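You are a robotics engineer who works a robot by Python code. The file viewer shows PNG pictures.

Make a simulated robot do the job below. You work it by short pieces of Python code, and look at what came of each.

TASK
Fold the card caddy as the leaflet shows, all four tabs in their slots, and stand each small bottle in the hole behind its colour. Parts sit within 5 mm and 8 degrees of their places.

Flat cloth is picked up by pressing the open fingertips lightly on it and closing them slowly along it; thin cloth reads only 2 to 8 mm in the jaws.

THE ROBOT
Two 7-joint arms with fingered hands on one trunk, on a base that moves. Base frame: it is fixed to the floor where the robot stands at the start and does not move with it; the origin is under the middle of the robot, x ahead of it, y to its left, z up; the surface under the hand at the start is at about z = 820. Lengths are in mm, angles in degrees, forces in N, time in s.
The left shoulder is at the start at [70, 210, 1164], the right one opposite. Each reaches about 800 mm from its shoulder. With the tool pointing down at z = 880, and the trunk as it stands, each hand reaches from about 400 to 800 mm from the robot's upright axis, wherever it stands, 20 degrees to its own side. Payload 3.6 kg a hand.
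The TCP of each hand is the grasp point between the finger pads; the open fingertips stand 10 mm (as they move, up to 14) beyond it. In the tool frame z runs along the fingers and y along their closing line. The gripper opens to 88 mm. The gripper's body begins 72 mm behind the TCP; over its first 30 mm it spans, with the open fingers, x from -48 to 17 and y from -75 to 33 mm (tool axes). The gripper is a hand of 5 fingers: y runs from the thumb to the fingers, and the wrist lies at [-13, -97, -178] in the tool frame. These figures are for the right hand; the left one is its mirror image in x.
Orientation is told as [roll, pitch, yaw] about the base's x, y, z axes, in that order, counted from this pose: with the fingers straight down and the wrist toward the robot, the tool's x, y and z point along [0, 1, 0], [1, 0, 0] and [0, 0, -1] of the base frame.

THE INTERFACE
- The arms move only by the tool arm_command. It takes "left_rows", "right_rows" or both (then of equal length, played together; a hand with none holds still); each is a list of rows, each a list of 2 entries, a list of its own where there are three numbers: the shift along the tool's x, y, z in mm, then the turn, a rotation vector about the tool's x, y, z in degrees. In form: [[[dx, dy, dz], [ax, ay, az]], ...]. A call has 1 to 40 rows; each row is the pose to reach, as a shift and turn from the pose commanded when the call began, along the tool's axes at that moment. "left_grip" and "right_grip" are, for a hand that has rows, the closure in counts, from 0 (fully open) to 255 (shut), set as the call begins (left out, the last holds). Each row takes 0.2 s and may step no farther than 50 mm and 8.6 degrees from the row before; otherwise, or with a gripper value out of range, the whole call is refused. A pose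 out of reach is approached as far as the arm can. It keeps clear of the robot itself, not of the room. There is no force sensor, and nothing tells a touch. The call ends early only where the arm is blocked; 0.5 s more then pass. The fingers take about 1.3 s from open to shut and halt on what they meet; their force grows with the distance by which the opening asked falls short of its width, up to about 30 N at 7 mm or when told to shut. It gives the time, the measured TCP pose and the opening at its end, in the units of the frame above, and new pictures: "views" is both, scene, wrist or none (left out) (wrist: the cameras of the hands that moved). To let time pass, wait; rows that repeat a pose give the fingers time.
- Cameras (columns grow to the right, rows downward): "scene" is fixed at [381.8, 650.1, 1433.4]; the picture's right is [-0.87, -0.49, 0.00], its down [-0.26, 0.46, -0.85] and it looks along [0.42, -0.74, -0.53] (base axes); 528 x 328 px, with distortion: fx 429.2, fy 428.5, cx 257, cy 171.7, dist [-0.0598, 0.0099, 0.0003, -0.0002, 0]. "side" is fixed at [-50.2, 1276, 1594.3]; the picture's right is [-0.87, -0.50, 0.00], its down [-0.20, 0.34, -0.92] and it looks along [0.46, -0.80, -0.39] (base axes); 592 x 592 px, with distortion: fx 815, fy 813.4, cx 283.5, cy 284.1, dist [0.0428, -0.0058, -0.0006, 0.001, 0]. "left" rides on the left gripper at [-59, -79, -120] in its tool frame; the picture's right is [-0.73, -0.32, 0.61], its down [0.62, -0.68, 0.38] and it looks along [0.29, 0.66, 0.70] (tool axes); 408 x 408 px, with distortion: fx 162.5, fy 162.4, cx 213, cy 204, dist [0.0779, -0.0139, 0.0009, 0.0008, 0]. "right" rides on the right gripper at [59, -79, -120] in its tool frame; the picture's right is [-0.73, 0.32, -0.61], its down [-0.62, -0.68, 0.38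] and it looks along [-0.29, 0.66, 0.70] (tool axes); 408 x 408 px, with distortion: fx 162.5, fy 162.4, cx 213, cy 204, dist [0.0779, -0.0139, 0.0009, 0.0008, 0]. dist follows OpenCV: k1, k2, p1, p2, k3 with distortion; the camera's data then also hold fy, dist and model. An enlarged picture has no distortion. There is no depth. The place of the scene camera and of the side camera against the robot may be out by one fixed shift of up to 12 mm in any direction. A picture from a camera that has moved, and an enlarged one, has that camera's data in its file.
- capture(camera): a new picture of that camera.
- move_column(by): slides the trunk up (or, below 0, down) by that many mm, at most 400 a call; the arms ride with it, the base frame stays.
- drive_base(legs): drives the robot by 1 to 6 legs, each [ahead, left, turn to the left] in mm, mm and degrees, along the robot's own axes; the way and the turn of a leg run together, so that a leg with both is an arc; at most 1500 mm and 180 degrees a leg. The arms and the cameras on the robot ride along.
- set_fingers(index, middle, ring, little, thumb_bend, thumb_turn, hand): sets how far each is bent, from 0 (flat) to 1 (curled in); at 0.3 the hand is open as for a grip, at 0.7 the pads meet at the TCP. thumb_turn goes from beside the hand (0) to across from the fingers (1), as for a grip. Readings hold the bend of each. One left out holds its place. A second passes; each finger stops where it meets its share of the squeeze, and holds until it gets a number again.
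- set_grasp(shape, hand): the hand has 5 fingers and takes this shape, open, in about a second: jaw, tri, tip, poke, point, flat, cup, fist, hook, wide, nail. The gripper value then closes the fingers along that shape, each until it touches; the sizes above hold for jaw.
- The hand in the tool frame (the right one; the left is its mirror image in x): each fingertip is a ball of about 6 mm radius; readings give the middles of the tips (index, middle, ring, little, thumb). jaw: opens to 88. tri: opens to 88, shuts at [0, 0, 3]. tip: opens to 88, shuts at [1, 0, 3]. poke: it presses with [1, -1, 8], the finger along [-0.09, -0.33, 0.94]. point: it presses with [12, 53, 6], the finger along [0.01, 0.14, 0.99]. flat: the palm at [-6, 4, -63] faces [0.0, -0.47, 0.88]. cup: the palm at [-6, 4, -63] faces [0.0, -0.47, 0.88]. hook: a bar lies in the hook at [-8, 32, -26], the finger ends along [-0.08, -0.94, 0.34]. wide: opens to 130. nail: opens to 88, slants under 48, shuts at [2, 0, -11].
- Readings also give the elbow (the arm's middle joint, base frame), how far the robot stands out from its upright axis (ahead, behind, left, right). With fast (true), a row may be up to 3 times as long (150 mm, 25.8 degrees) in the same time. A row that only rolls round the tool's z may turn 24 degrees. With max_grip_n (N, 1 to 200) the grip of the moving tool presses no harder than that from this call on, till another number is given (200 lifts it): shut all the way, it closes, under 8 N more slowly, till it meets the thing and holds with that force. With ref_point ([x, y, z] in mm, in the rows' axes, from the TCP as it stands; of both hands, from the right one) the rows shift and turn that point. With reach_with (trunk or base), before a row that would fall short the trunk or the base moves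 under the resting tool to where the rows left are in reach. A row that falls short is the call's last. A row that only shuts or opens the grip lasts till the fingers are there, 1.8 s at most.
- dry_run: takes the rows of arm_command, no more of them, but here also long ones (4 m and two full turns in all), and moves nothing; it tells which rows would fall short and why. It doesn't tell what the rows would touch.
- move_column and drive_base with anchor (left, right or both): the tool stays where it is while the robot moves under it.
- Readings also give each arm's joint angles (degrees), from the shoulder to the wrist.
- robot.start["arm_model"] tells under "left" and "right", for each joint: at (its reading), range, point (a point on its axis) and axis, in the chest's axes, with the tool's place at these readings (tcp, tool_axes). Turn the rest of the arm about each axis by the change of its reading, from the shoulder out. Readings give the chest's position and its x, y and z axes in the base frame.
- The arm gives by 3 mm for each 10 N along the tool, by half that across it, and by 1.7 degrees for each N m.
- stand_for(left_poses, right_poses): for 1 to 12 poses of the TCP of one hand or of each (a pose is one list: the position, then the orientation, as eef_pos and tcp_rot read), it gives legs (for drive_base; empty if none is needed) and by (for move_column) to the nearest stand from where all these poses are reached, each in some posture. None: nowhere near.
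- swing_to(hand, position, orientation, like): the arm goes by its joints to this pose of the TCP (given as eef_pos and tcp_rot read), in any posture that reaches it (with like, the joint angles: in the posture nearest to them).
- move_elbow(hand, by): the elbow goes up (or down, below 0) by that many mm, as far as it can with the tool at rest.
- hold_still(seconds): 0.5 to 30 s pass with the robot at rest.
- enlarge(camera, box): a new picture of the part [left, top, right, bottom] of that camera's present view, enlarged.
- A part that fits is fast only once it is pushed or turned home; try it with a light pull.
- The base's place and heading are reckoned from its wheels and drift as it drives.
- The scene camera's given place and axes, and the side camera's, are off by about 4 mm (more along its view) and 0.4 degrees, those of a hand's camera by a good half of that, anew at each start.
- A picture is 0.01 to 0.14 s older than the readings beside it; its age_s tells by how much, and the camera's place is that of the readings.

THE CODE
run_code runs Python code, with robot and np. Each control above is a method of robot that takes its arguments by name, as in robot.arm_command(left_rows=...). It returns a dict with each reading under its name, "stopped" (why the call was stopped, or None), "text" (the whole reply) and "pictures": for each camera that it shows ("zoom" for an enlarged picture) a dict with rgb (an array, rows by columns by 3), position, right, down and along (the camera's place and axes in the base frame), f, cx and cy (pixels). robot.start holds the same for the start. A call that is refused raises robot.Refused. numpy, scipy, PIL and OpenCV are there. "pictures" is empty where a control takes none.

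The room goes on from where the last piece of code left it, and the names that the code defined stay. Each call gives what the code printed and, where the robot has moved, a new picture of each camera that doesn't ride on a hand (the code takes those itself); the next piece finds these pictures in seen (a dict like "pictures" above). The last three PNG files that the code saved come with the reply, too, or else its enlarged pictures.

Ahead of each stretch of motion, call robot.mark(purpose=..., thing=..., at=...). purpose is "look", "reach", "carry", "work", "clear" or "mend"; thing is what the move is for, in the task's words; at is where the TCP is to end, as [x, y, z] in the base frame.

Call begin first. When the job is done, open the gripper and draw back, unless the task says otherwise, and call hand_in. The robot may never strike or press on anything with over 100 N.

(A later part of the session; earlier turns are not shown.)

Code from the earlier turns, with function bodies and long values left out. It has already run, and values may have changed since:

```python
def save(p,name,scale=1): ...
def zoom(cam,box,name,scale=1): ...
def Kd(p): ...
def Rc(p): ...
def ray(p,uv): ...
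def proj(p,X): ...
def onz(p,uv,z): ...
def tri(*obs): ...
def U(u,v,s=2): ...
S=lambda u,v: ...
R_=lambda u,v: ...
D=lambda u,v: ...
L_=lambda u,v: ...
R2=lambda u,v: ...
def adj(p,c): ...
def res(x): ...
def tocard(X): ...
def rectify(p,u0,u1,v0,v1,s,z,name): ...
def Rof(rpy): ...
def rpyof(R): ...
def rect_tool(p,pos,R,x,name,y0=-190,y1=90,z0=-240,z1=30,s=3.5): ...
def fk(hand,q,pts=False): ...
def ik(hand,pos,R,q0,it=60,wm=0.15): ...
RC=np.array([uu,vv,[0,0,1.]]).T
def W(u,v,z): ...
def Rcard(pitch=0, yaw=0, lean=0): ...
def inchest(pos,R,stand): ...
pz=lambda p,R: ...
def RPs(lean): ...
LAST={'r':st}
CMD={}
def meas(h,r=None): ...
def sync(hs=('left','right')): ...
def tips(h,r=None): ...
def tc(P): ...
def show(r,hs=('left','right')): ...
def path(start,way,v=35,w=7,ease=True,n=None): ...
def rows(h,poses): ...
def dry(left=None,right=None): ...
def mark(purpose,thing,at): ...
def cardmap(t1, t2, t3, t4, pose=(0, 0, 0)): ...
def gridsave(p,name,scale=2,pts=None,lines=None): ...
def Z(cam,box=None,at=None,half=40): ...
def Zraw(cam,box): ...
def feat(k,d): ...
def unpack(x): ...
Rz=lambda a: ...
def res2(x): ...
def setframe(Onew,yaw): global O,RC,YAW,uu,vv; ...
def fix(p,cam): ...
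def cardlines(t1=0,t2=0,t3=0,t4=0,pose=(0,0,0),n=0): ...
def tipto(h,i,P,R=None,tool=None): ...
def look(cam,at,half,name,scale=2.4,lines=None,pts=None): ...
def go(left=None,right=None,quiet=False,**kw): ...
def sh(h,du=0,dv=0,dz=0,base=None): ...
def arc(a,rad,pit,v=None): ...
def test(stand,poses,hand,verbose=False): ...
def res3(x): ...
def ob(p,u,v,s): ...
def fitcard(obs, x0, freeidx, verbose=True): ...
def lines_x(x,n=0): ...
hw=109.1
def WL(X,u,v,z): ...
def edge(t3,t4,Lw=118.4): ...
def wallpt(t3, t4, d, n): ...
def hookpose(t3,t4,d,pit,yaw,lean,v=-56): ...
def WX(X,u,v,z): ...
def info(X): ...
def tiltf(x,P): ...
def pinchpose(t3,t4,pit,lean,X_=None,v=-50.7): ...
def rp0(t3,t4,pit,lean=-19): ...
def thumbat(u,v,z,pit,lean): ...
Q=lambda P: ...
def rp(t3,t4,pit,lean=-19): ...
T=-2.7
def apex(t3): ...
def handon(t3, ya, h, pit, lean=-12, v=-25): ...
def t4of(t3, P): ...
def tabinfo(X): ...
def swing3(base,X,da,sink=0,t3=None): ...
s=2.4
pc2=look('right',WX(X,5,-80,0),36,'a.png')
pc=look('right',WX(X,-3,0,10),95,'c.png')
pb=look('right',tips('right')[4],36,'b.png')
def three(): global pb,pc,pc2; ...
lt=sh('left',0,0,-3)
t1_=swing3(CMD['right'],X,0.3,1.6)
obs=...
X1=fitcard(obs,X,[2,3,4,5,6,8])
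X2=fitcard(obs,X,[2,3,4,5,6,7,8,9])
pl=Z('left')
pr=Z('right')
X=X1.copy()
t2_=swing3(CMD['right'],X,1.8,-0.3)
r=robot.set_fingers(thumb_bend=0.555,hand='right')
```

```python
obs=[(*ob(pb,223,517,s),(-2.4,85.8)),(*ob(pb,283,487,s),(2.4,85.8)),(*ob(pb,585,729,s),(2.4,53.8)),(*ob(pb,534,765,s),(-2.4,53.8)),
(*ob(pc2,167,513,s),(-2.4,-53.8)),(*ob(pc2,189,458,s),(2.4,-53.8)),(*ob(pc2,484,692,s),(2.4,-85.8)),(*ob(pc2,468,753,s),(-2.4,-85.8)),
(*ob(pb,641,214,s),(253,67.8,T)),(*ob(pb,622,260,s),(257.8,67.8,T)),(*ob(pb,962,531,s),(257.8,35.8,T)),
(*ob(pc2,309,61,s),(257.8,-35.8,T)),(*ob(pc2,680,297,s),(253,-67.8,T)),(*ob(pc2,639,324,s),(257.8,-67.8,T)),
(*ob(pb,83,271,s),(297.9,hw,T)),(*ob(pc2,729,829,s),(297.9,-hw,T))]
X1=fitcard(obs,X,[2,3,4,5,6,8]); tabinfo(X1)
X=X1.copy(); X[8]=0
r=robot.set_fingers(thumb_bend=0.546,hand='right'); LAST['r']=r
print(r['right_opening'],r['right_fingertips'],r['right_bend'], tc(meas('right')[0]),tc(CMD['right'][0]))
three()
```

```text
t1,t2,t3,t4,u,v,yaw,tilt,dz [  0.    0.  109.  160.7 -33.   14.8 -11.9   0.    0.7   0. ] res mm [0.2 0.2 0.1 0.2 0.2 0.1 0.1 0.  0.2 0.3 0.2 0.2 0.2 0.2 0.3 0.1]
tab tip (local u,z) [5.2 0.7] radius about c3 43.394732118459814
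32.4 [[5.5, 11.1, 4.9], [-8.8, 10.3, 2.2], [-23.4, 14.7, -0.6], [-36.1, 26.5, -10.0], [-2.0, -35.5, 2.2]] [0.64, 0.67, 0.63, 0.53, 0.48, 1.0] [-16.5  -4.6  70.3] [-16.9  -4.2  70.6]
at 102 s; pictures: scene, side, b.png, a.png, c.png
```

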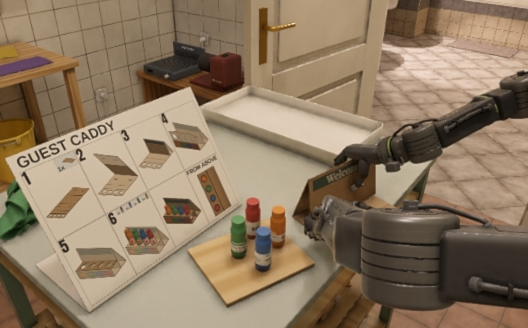

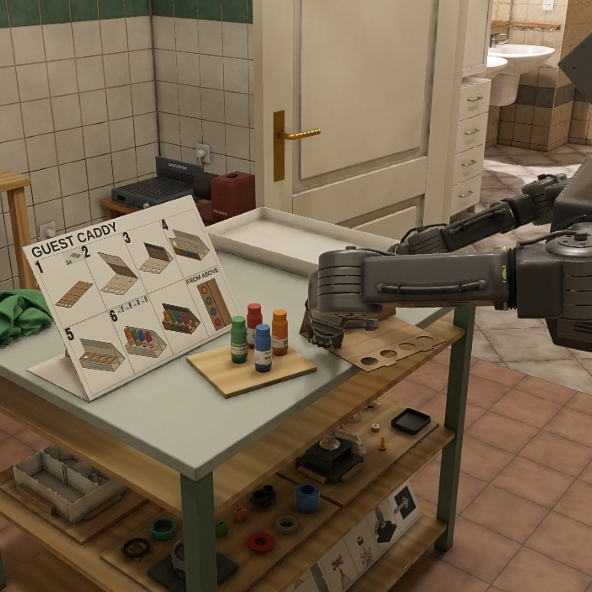

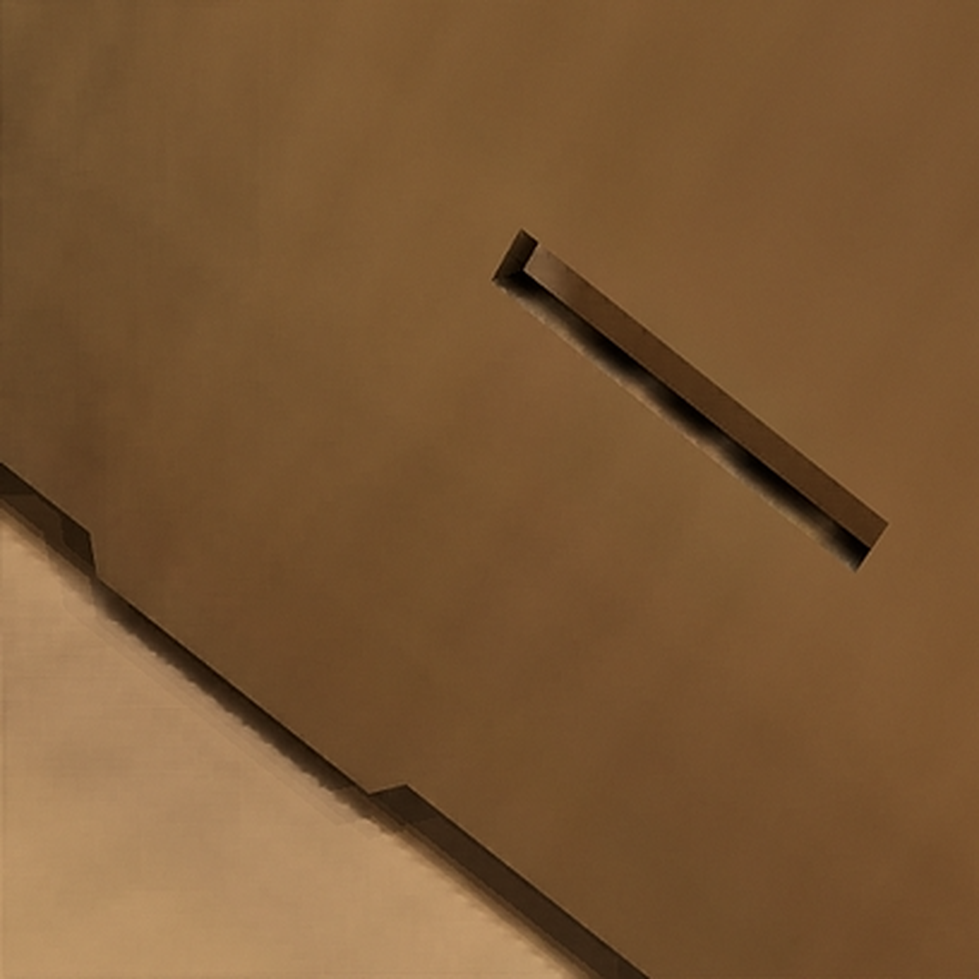

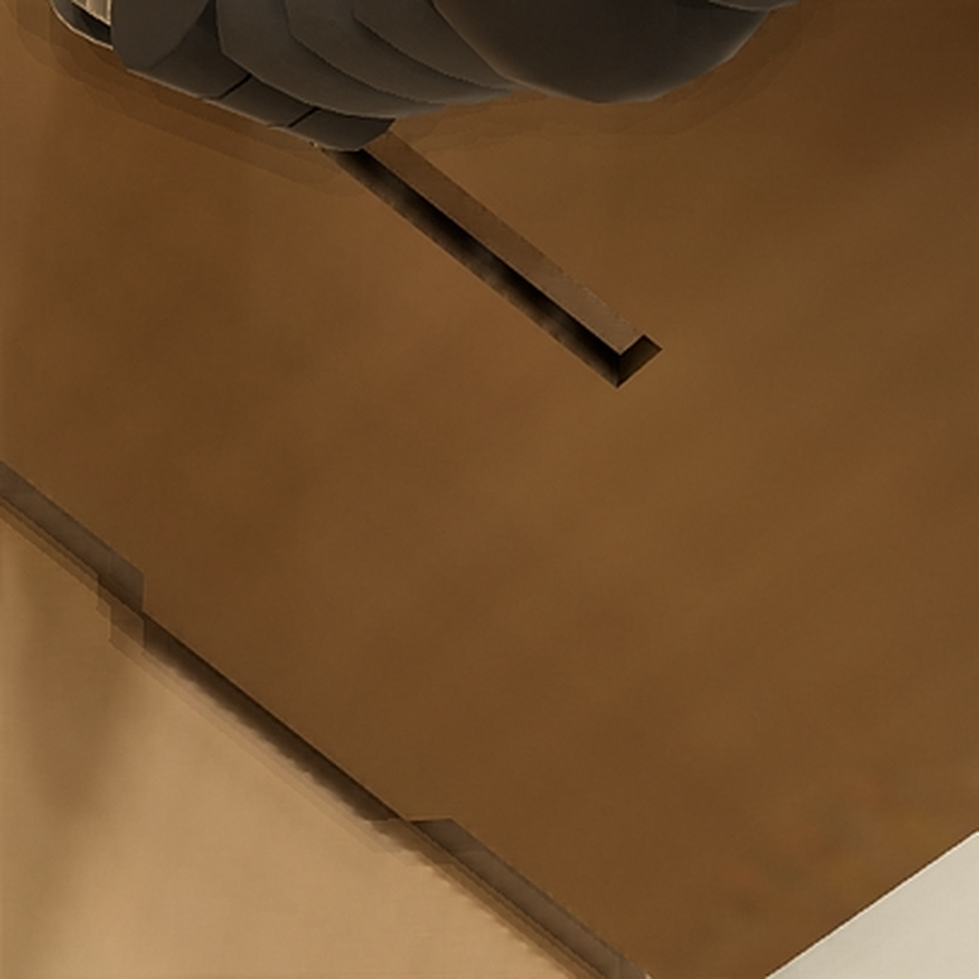

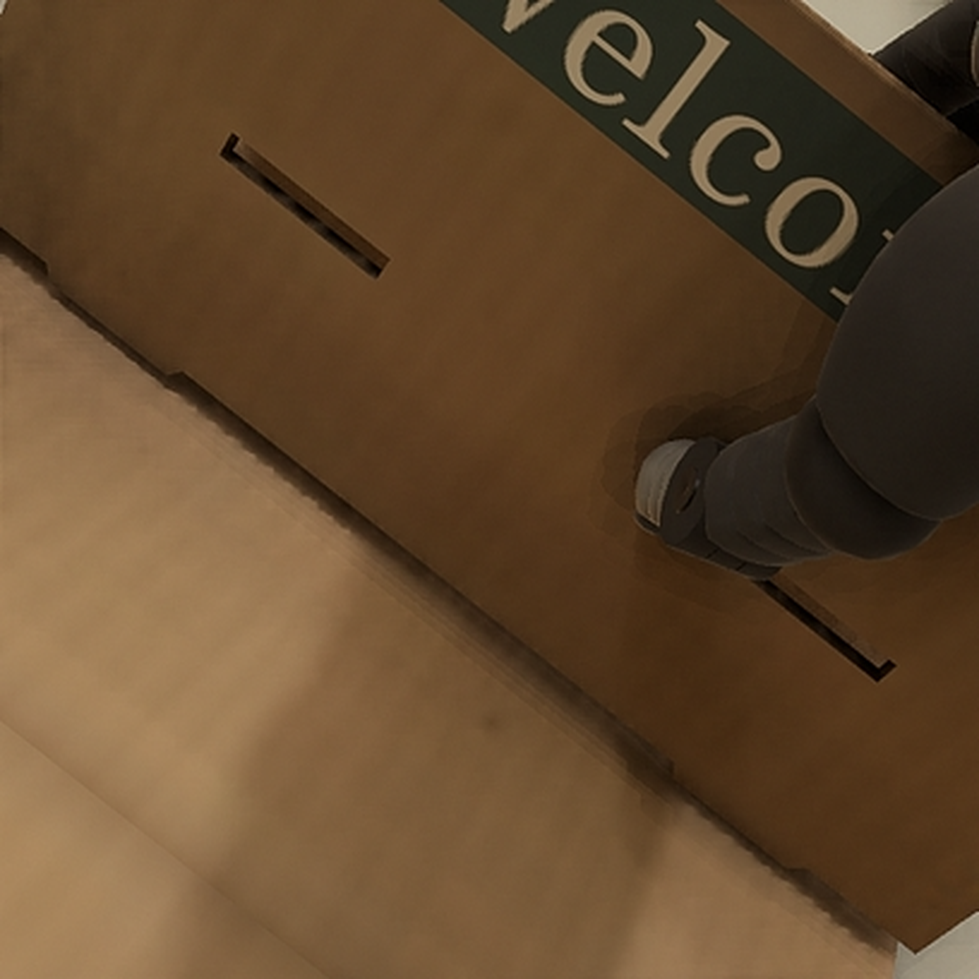

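```python
obs=[(*ob(pb,522,229,s),(253,67.8,T)),(*ob(pb,491,280,s),(257.8,67.8,T)),(*ob(pb,889,523,s),(253,35.8,T)),(*ob(pb,856,571,s),(257.8,35.8,T)),
(*ob(pc2,663,349,s),(253,-67.8,T)),(*ob(pc2,618,388,s),(257.8,-67.8,T)),(*ob(pc,916,953,s),(297.9,-hw,T))]
X1=fitcard(obs,X,[2,3]); tabinfo(X1)
X2=fitcard(obs,X,[2,3,5,6]); tabinfo(X2)
info(X1)
X=X1.copy()
pa=look('side',WX(X,0,0,30),70,'a.png')
pl=Z('left'); save(pl,'c.png',2.4)
pr=Z('right'); save(pr,'b.png',2.4)
```

```text
t1,t2,t3,t4,u,v,yaw,tilt,dz [  0.    0.  107.8 151.6 -33.   14.8 -11.9   0.    0.    0. ] res mm [0.2 0.1 0.  0.  0.1 0.1 0.1]
tab tip (local u,z) [-14.    3.7] radius about c3 62.743339305025614
t1,t2,t3,t4,u,v,yaw,tilt,dz [  0.    0.  107.8 151.6 -33.   14.8 -11.9   0.    0.    0. ] res mm [0.1 0.1 0.1 0.1 0.  0.1 0.1]
tab tip (local u,z) [-14.    3.7] radius about c3 62.67999290546383
edge [-55.9 -35.5   6.8] c4 [-37.  -39.5 123. ] c3 [ 37.  111.6   0. ] [  -8.  -101.9    0. ] c2 [-68.2 133.8   0. ] [-113.2  -79.7    0. ]
left tip on base [-33.6  84.4   3.2] right tcp on wall [229.6 -15.6  19.9] tips [array([227.6,  -7.3,  30.1]), array([227.3, -21.8,  31.9]), array([224.3, -35.7,  38.1]), array([249.5, -23. ,  -8.7])]
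at 102 s; pictures: a.png, c.png, b.png
```

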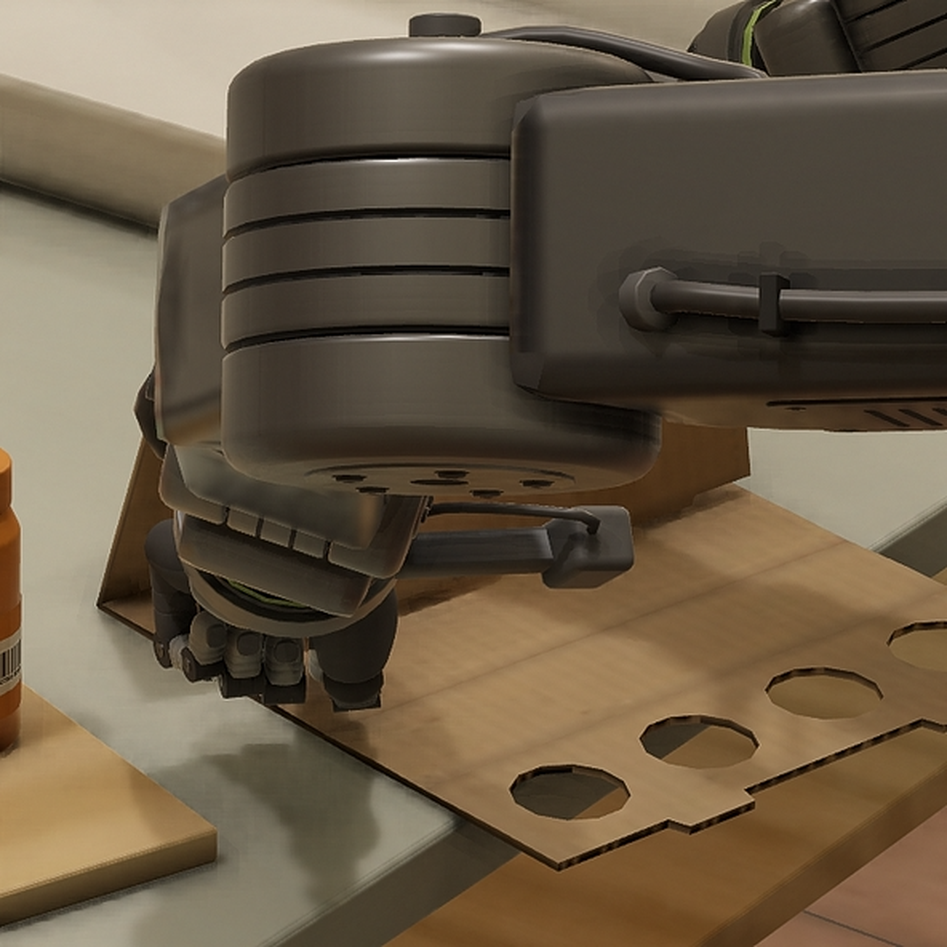

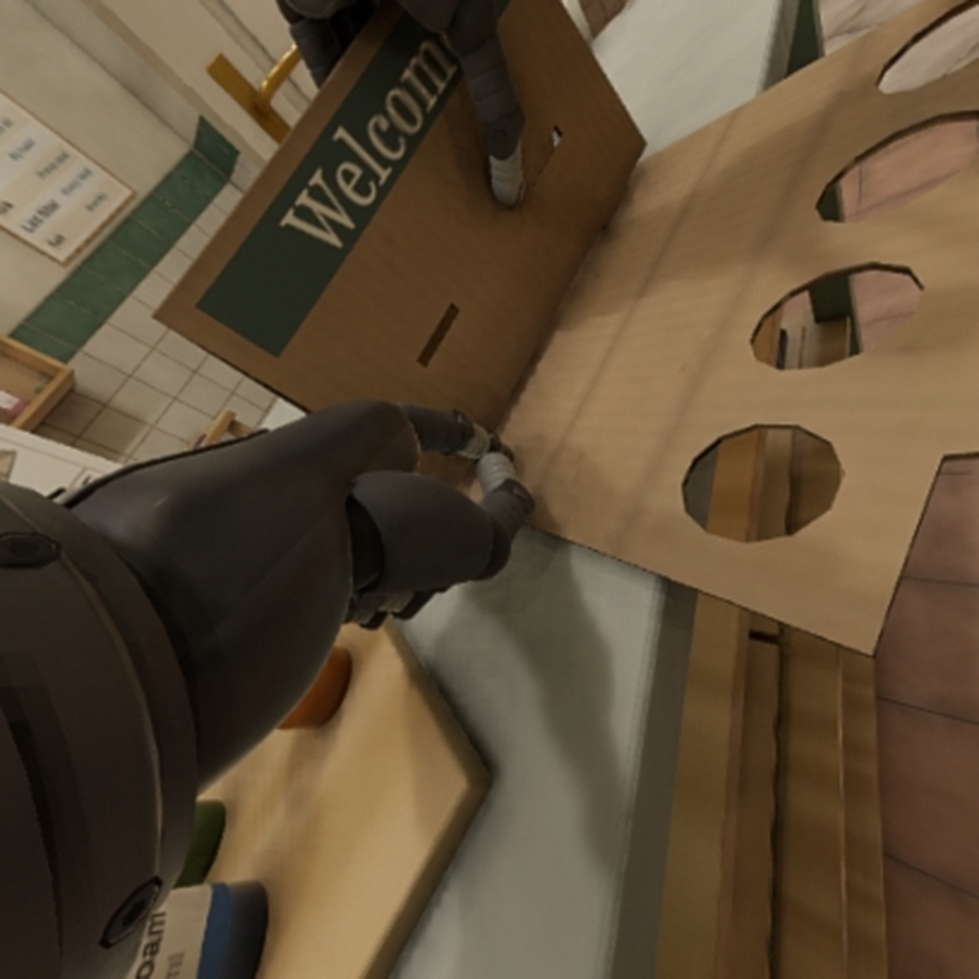

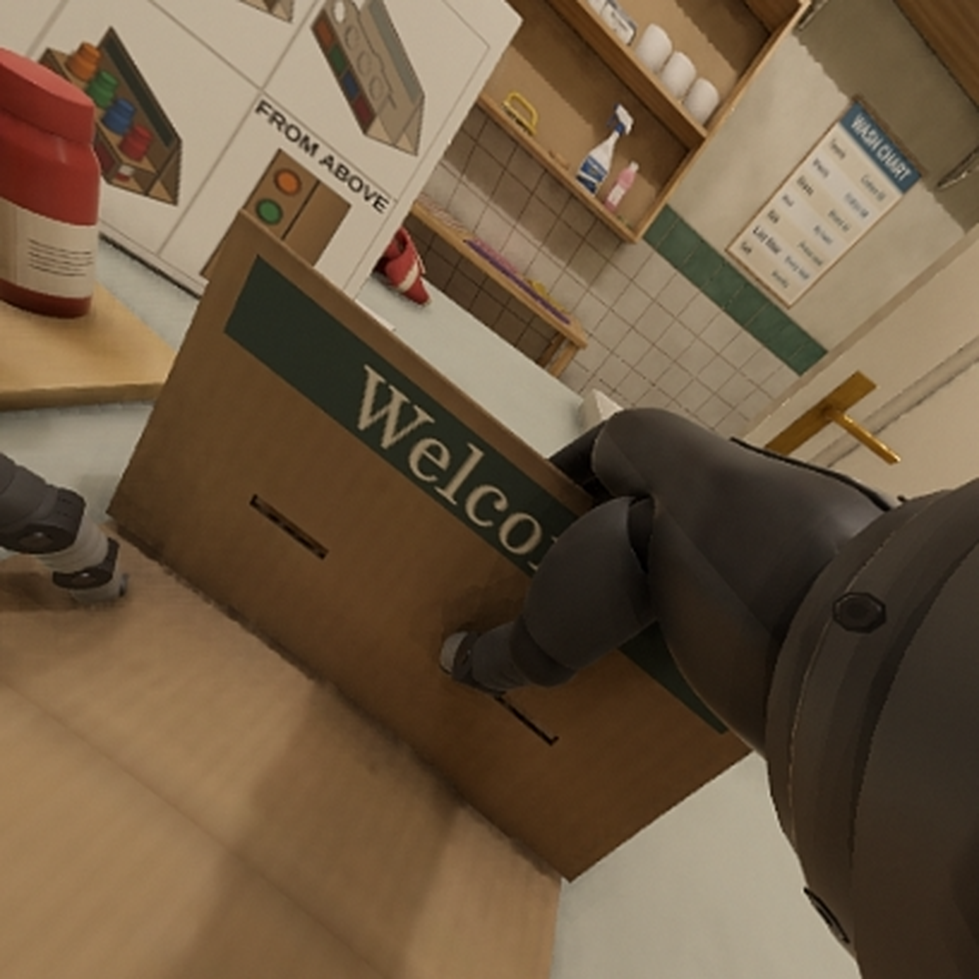

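```python
p,R=meas('right')
for v in (-45,-30,-15,0):
    q=R.T@(WX(X,apex(X[2])[0],v,apex(X[2])[1]+1.5)-p); print(v,q.round(1),'palm dist',round((q-[-6,4,-63])@np.array([0,-.47,.88]),1))
e=RC@Rz(X[6])
b0=CMD['right']
w1=(b0[0]+e@[-1.5,0,-2.0],b0[1]); w2=(b0[0]+e@[-2.5,0,-5.0],b0[1])
mark('work','caddy wall tabs into the base slots',w2[0])
r=go(right=path(b0,[w1,w2],n=5,ease=False),right_grip=235,max_grip_n=7.9)
three()
```

```text
-45 [-16.9   2.7 -60.8] palm dist 2.6
-30 [ -2.5   5.3 -57.4] palm dist 4.3
-15 [ 11.9   7.8 -54. ] palm dist 6.1
0 [ 26.3  10.3 -50.6] palm dist 7.9
t 102.9 stopped None
right tcp(card) [-17.3  -3.9  69.8] open 16.1 q [ 56.  58. -80. 113.   6. -60.  95.] err [ 2.1 -0.2  4.2] [ 0.1 -0.3 -0.3]
   tips tool [[5.4, 9.3, 3.9], [-9.5, 6.5, 2.1], [-23.9, 5.5, 0.0], [-35.9, 3.4, -10.3], [0.7, -25.3, 2.7]] bend [0.66, 0.7, 0.7, 0.71, 0.56, 1.0]
at 103 s; pictures: scene, side, b.png, a.png, c.png
```

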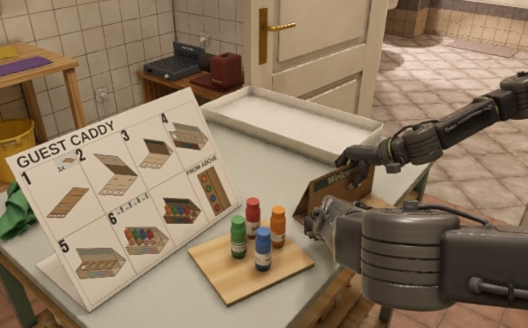

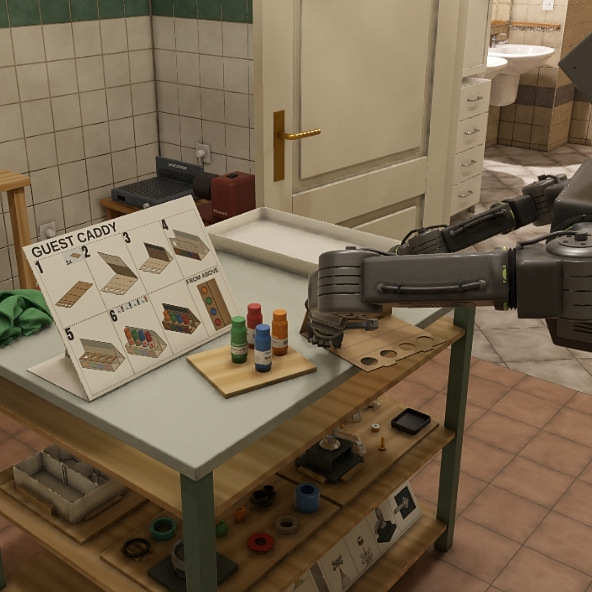

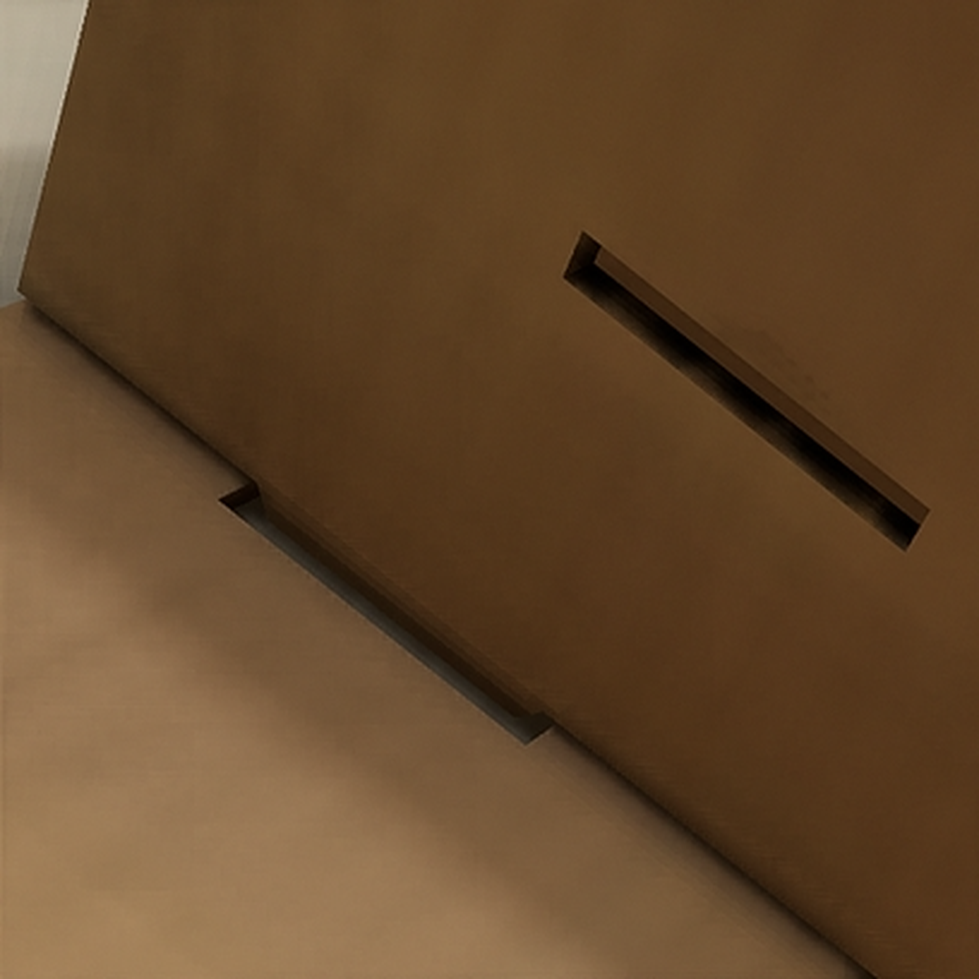

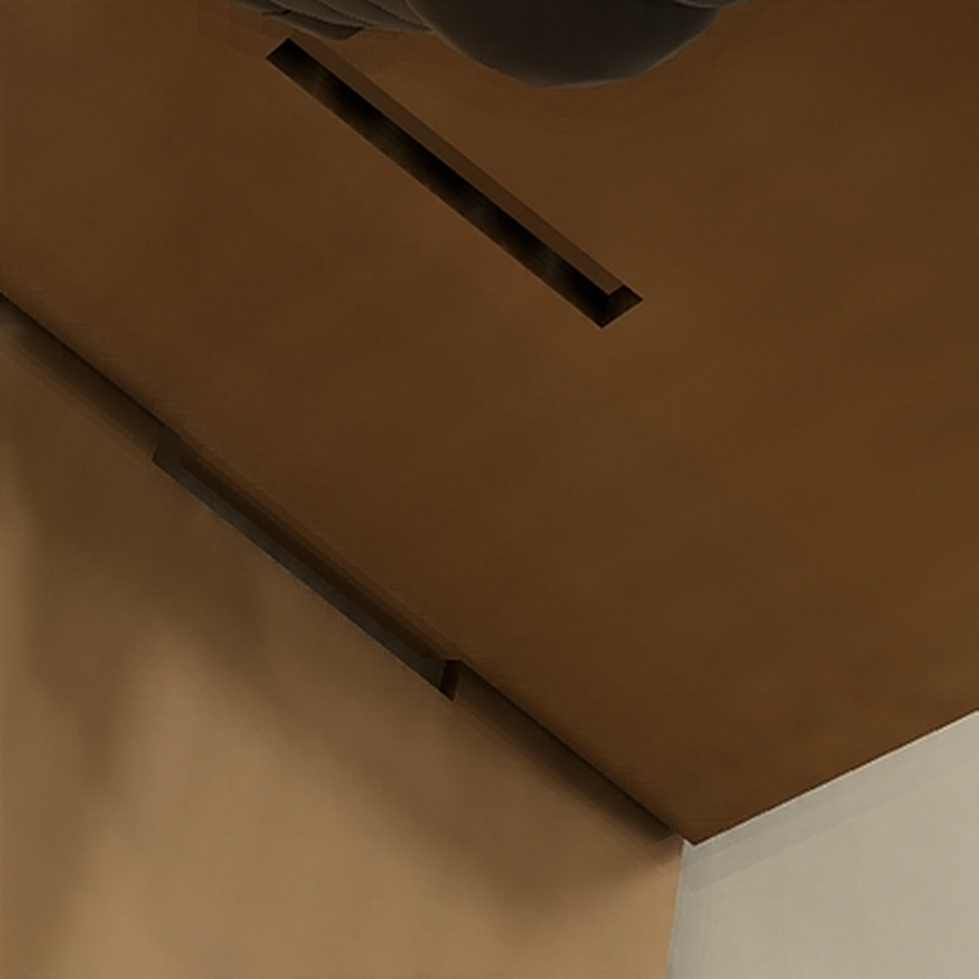

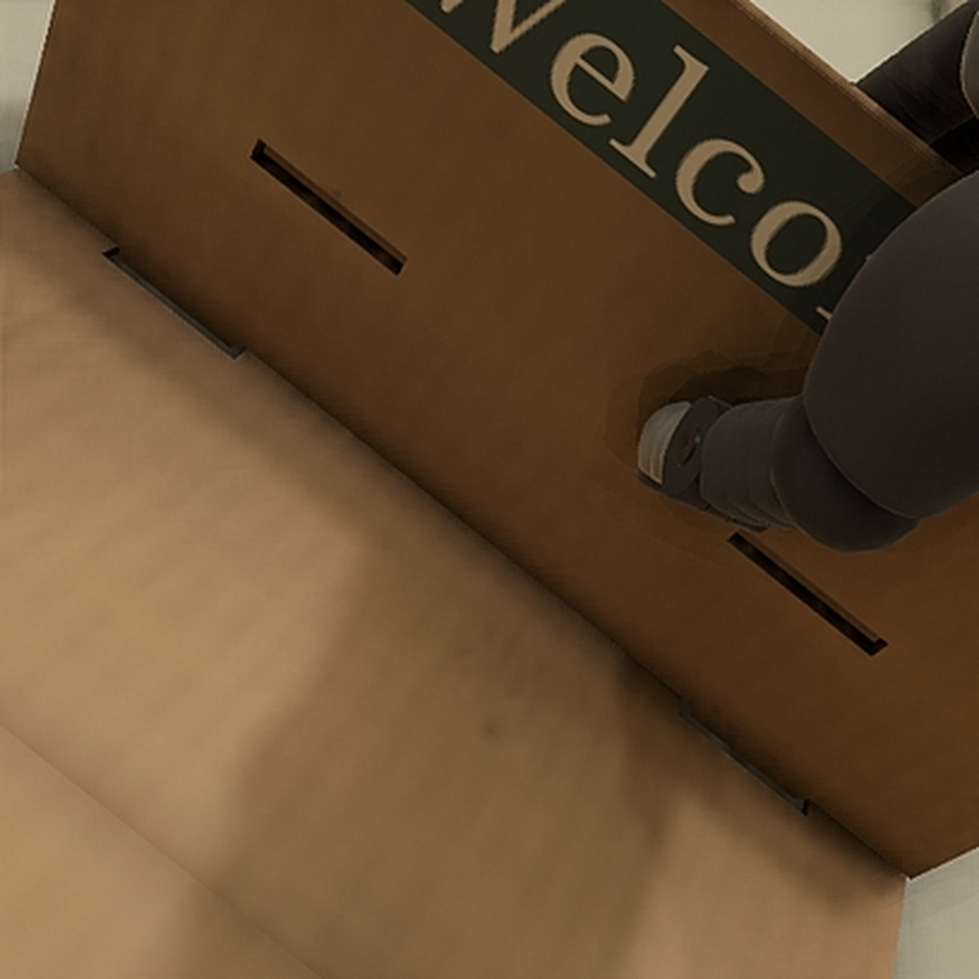

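```python
obs=[(*ob(pb,217,500,s),(-2.4,85.8)),(*ob(pb,528,745,s),(-2.4,53.8)),
(*ob(pc2,151,460,s),(-2.4,-53.8)),(*ob(pc2,453,701,s),(-2.4,-85.8)),
(*ob(pb,583,231,s),(253,67.8,T)),(*ob(pb,562,276,s),(257.8,67.8,T)),(*ob(pb,931,511,s),(253,35.8,T)),(*ob(pb,906,552,s),(257.8,35.8,T)),
(*ob(pc2,289,37,s),(253,-35.8,T)),(*ob(pc2,265,56,s),(257.8,-35.8,T)),(*ob(pc2,644,299,s),(253,-67.8,T)),(*ob(pc2,602,328,s),(257.8,-67.8,T)),
(*ob(pb,18,291,s),(297.9,hw,T)),(*ob(pc2,694,846,s),(297.9,-hw,T))]
X1=fitcard(obs,X,[2,3,4,5,6,8]); tabinfo(X1)
info(X1)
pa=look('scene',WX(X,10,60,30),35,'a.png')
pb=look('left',WX(X,0,-70,0),34,'b.png')
pr=look('right',WX(X,0,100,0),34,'c.png')
```

```text
t1,t2,t3,t4,u,v,yaw,tilt,dz [  0.    0.  110.9 158.5 -33.2  14.9 -12.2   0.   -0.8   0. ] res mm [0.3 0.2 0.2 0.1 0.3 0.2 0.2 0.2 1.1 0.1 0.2 0.1 0.3 0.1]
tab tip (local u,z) [ 0.4 -0.7] radius about c3 48.05792997367955
edge [-42.9 -38.2   1.9] c4 [-44.1 -38.  119.8] c3 [ 37.3 111.3  -0.8] [  -8.9 -102.    -0.8] c2 [-67.7 134.1  -0.8] [-114.   -79.2   -0.8]
left tip on base [-33.8  84.7   4.6] right tcp on wall [229.8 -15.   16.9] tips [array([229.3,  -7.3,  25.4]), array([230.9, -22.5,  25.9]), array([231.6, -36.9,  27.8]), array([241.2, -18.1,  -5.6])]
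at 103 s; pictures: a.png, b.png, c.png
```

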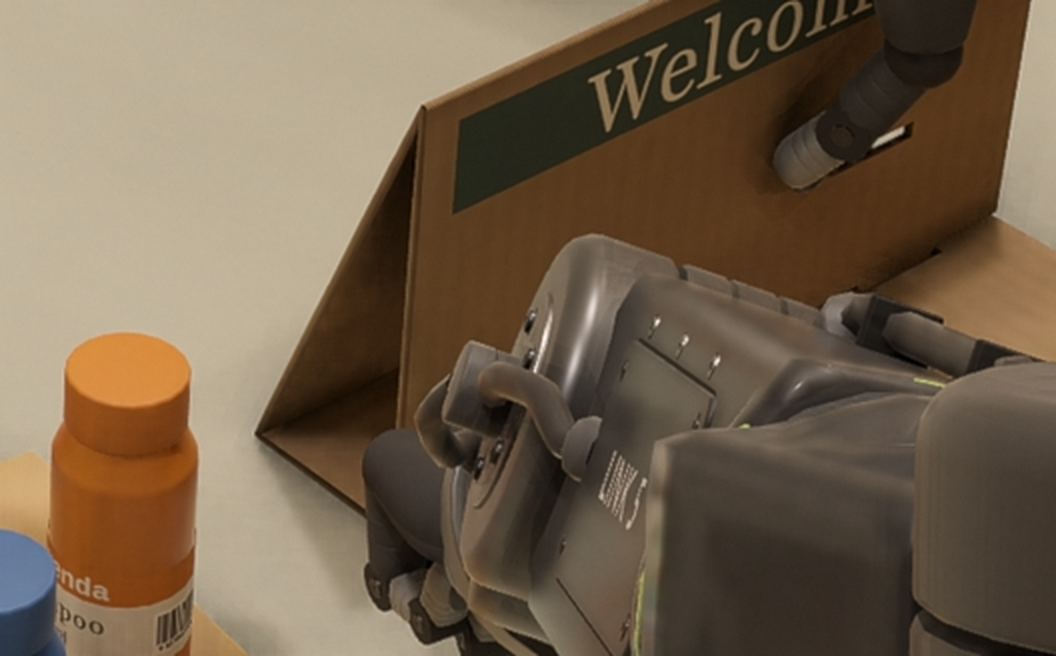

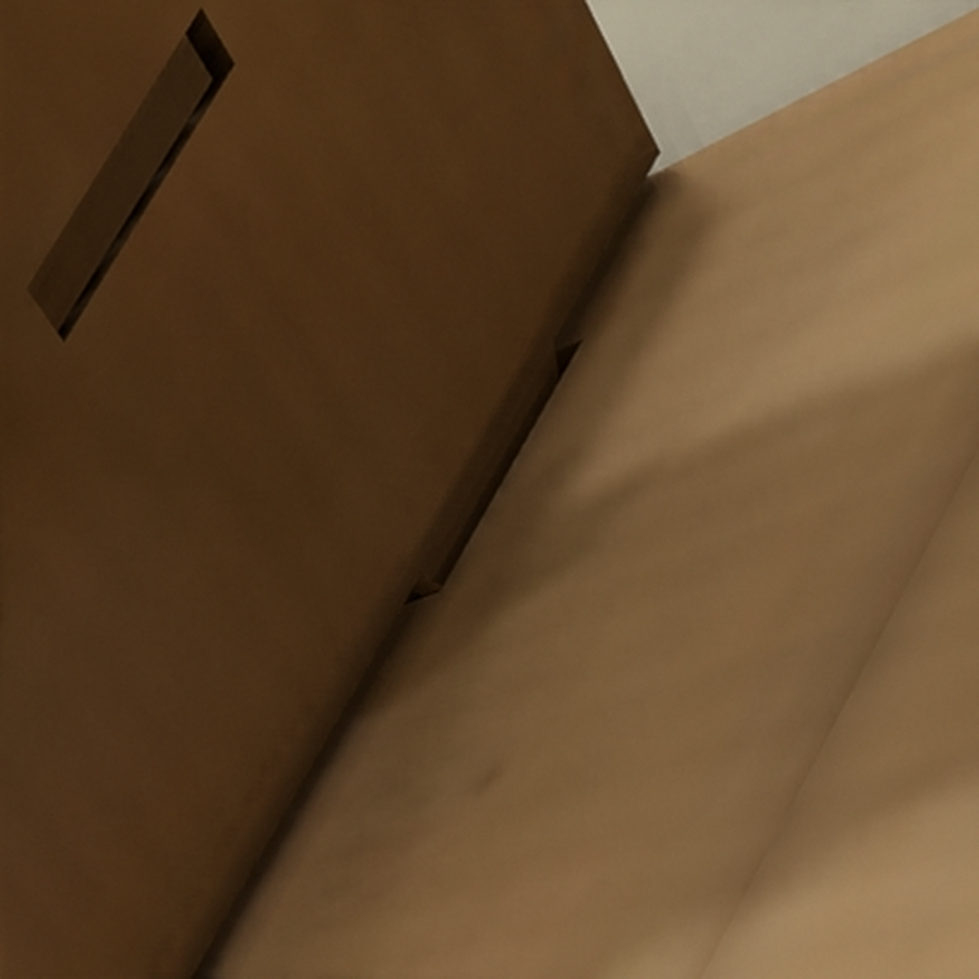

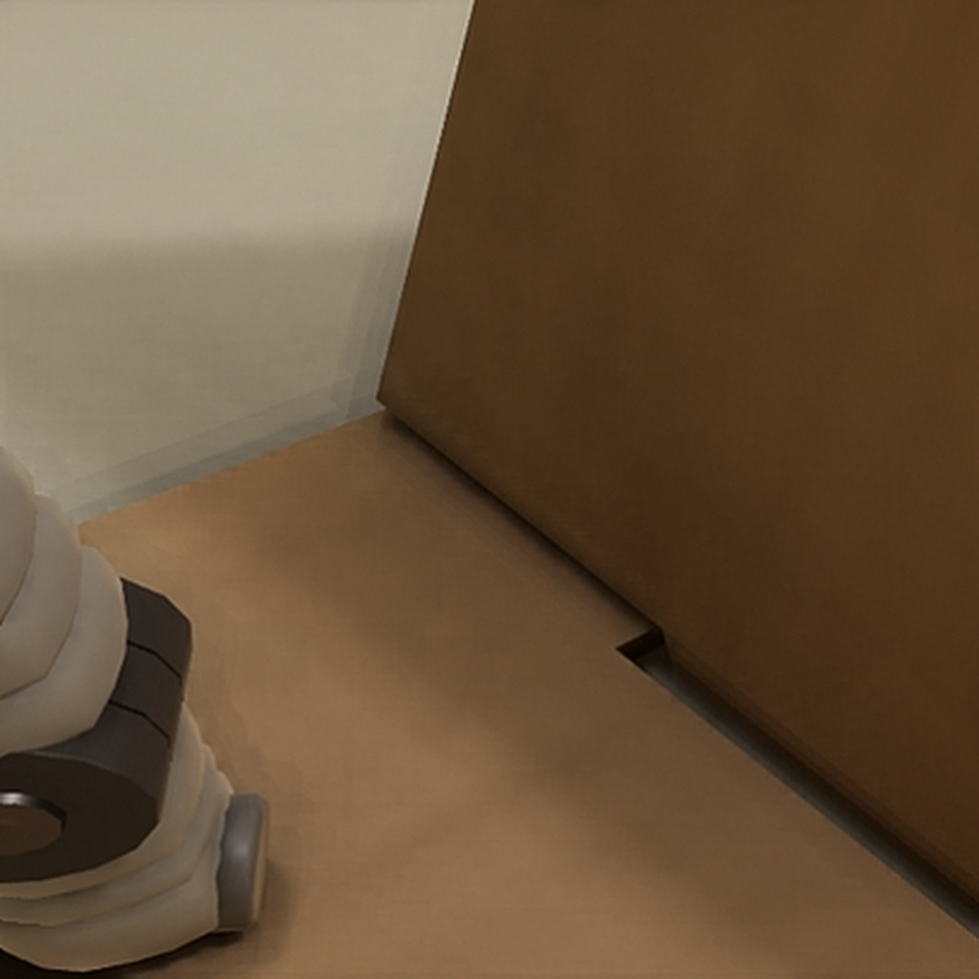

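```python
X=X1.copy(); X[8]=0
t2_=swing3(CMD['right'],X,2.6,1.0)
mark('work','press the wall tabs home',t2_[0])
r=go(right=path(CMD['right'],[t2_],n=3))
three()
pl=look('left',WX(X,0,-70,0),34,'c.png')
```

```text
t 104.0 stopped None
right tcp(card) [-18.4  -2.7  69.3] open 14.6 q [ 54.  58. -80. 114.   2. -61.  97.] err [3.5 0.4 6.1] [ 0.2 -0.2 -0.2]
   tips tool [[5.0, 10.5, 3.9], [-8.7, 7.2, 3.8], [-23.2, 6.5, -0.1], [-35.9, 3.4, -10.3], [-0.9, -26.3, 1.7]] bend [0.65, 0.68, 0.7, 0.71, 0.58, 1.0]
at 104 s; pictures: scene, side, b.png, a.png, c.png
```

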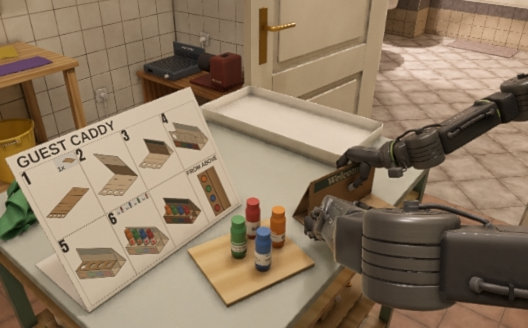

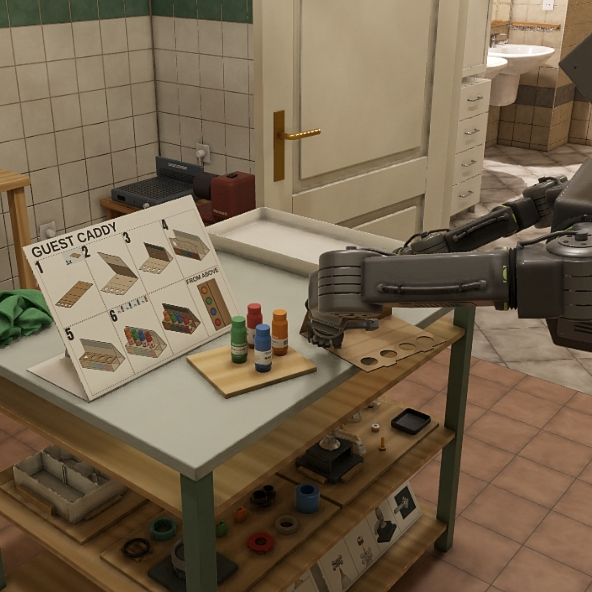

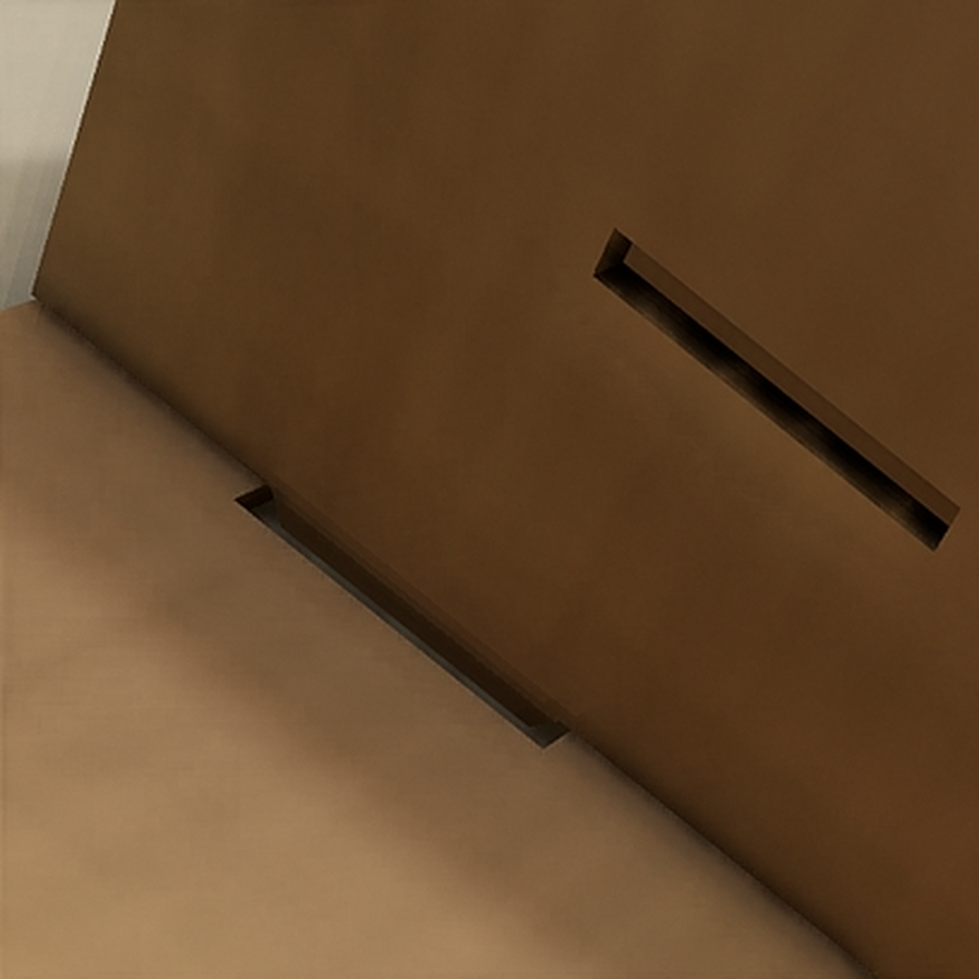

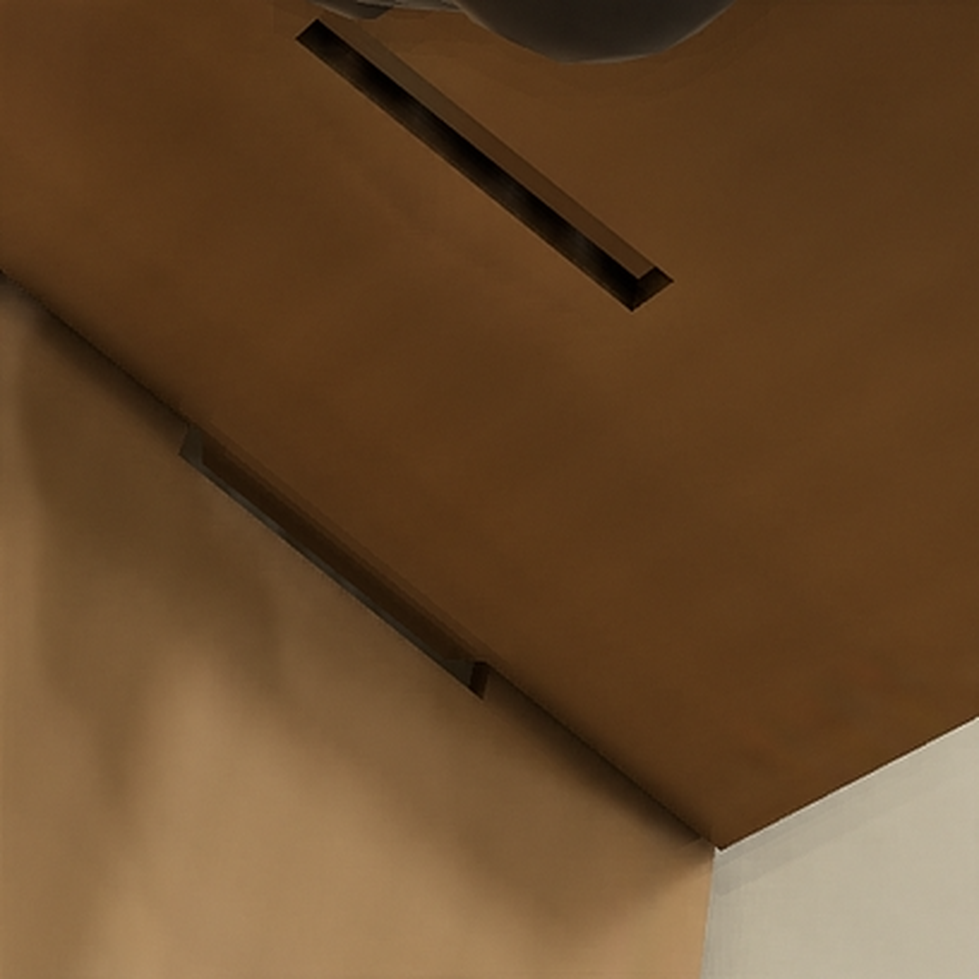

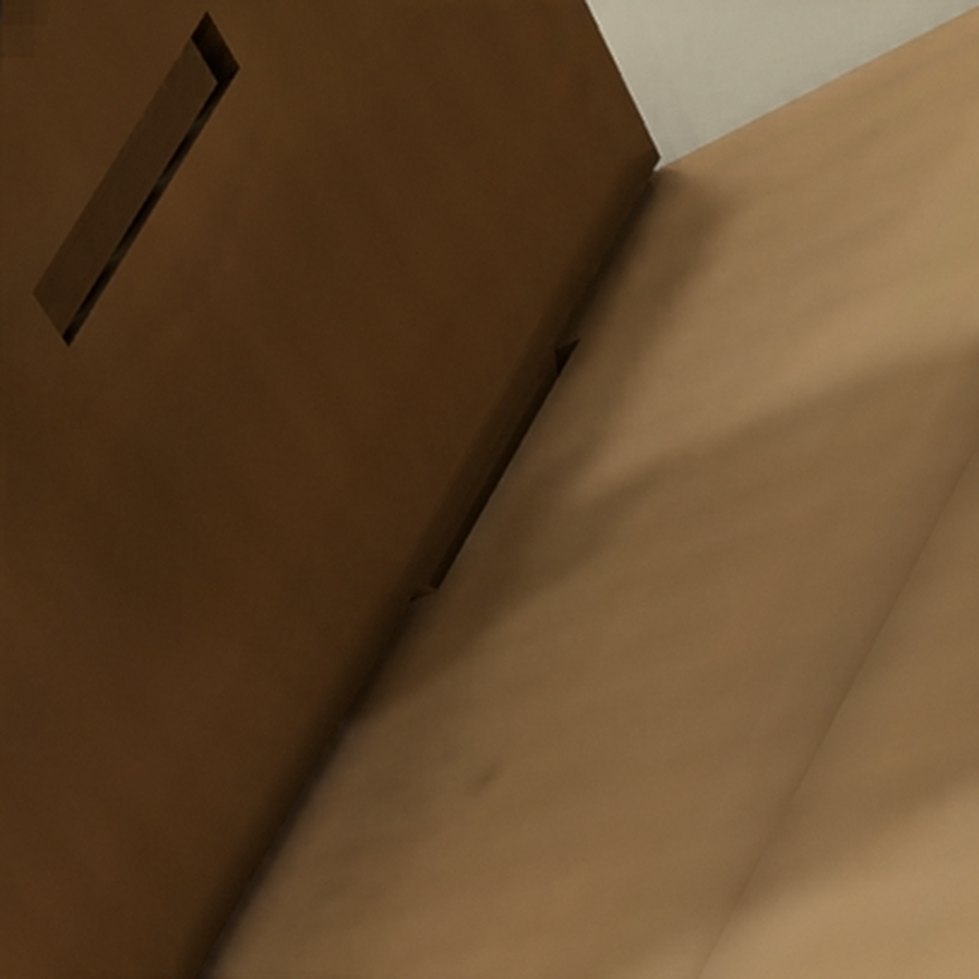

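```python
obs=[(*ob(pb,233,500,s),(-2.4,85.8)),(*ob(pb,544,749,s),(-2.4,53.8)),
(*ob(pc2,178,453,s),(-2.4,-53.8)),(*ob(pc2,482,699,s),(-2.4,-85.8)),
(*ob(pb,615,228,s),(253,67.8,T)),(*ob(pb,593,274,s),(257.8,67.8,T)),(*ob(pb,961,510,s),(253,35.8,T)),(*ob(pb,935,552,s),(257.8,35.8,T)),
(*ob(pc2,318,18,s),(253,-35.8,T)),(*ob(pc2,295,38,s),(257.8,-35.8,T)),(*ob(pc2,675,282,s),(253,-67.8,T)),(*ob(pc2,632,312,s),(257.8,-67.8,T)),
(*ob(pb,32,294,s),(297.9,hw,T)),(*ob(pc2,720,850,s),(297.9,-hw,T))]
X1=fitcard(obs,X,[2,3,4,5,6,8]); tabinfo(X1)
info(X1)
print(LAST['r']['right_joint angles'], [j['range'] for j in robot.start['arm_model']['right']['joints']] if 'joints' in robot.start['arm_model']['right'] else robot.start['arm_model']['right'].keys())
```

```text
t1,t2,t3,t4,u,v,yaw,tilt,dz [  0.    0.  111.7 158.5 -33.6  13.1 -12.2   0.    0.2   0. ] res mm [0.2 0.2 0.2 0.1 0.3 0.3 0.1 0.1 1.3 0.1 0.2 0.2 0.2 0. ]
tab tip (local u,z) [ 0.5 -1.4] radius about c3 48.03391040895454
edge [-43.2 -40.1   2.2] c4 [-46.2 -39.5 120.1] c3 [ 36.8 109.5   0.2] [  -9.2 -103.8    0.2] c2 [-68.3 132.1   0.2] [-114.3  -81.2    0.2]
left tip on base [-32.9  87.5   2.9] right tcp on wall [230.9 -12.2  16.6] tips [array([229.7,  -4.7,  26.2]), array([232.9, -18.4,  26.6]), array([231.8, -33.3,  28.2]), array([242.6, -17.3,  -6.5])]
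[54.1, 58.3, -80.2, 113.9, 2.1, -61.1, 96.6] dict_keys(['at', 'range', 'point', 'axis', 'slides', 'tcp', 'tool_axes'])
at 104 s; pictures: none, as the robot has not moved
```

```python
X=X1.copy(); X[8]=0
t2_=swing3(CMD['right'],X,0.8,0); t2_=(t2_[0]+[0,0,-2.6],t2_[1])
mark('work','press the wall tabs home',t2_[0])
r=go(right=path(CMD['right'],[t2_],n=2))
pl0=pl
three()
pl=look('left',WX(X,0,-70,0),34,'c.png')
```

```text
t 104.8 stopped None
right tcp(card) [-20.9  -1.5  67.2] open 15.9 q [ 54.  58. -80. 114.   1. -61.  97.] err [1.9 1.4 7.1] [ 0.1 -0.1 -0.2]
   tips tool [[5.0, 10.5, 3.9], [-9.3, 7.7, 3.2], [-23.2, 6.5, -0.1], [-37.0, 3.8, -9.9], [-0.9, -26.3, 1.7]] bend [0.65, 0.69, 0.7, 0.71, 0.6, 1.0]
at 105 s; pictures: scene, side, b.png, a.png, c.png
```

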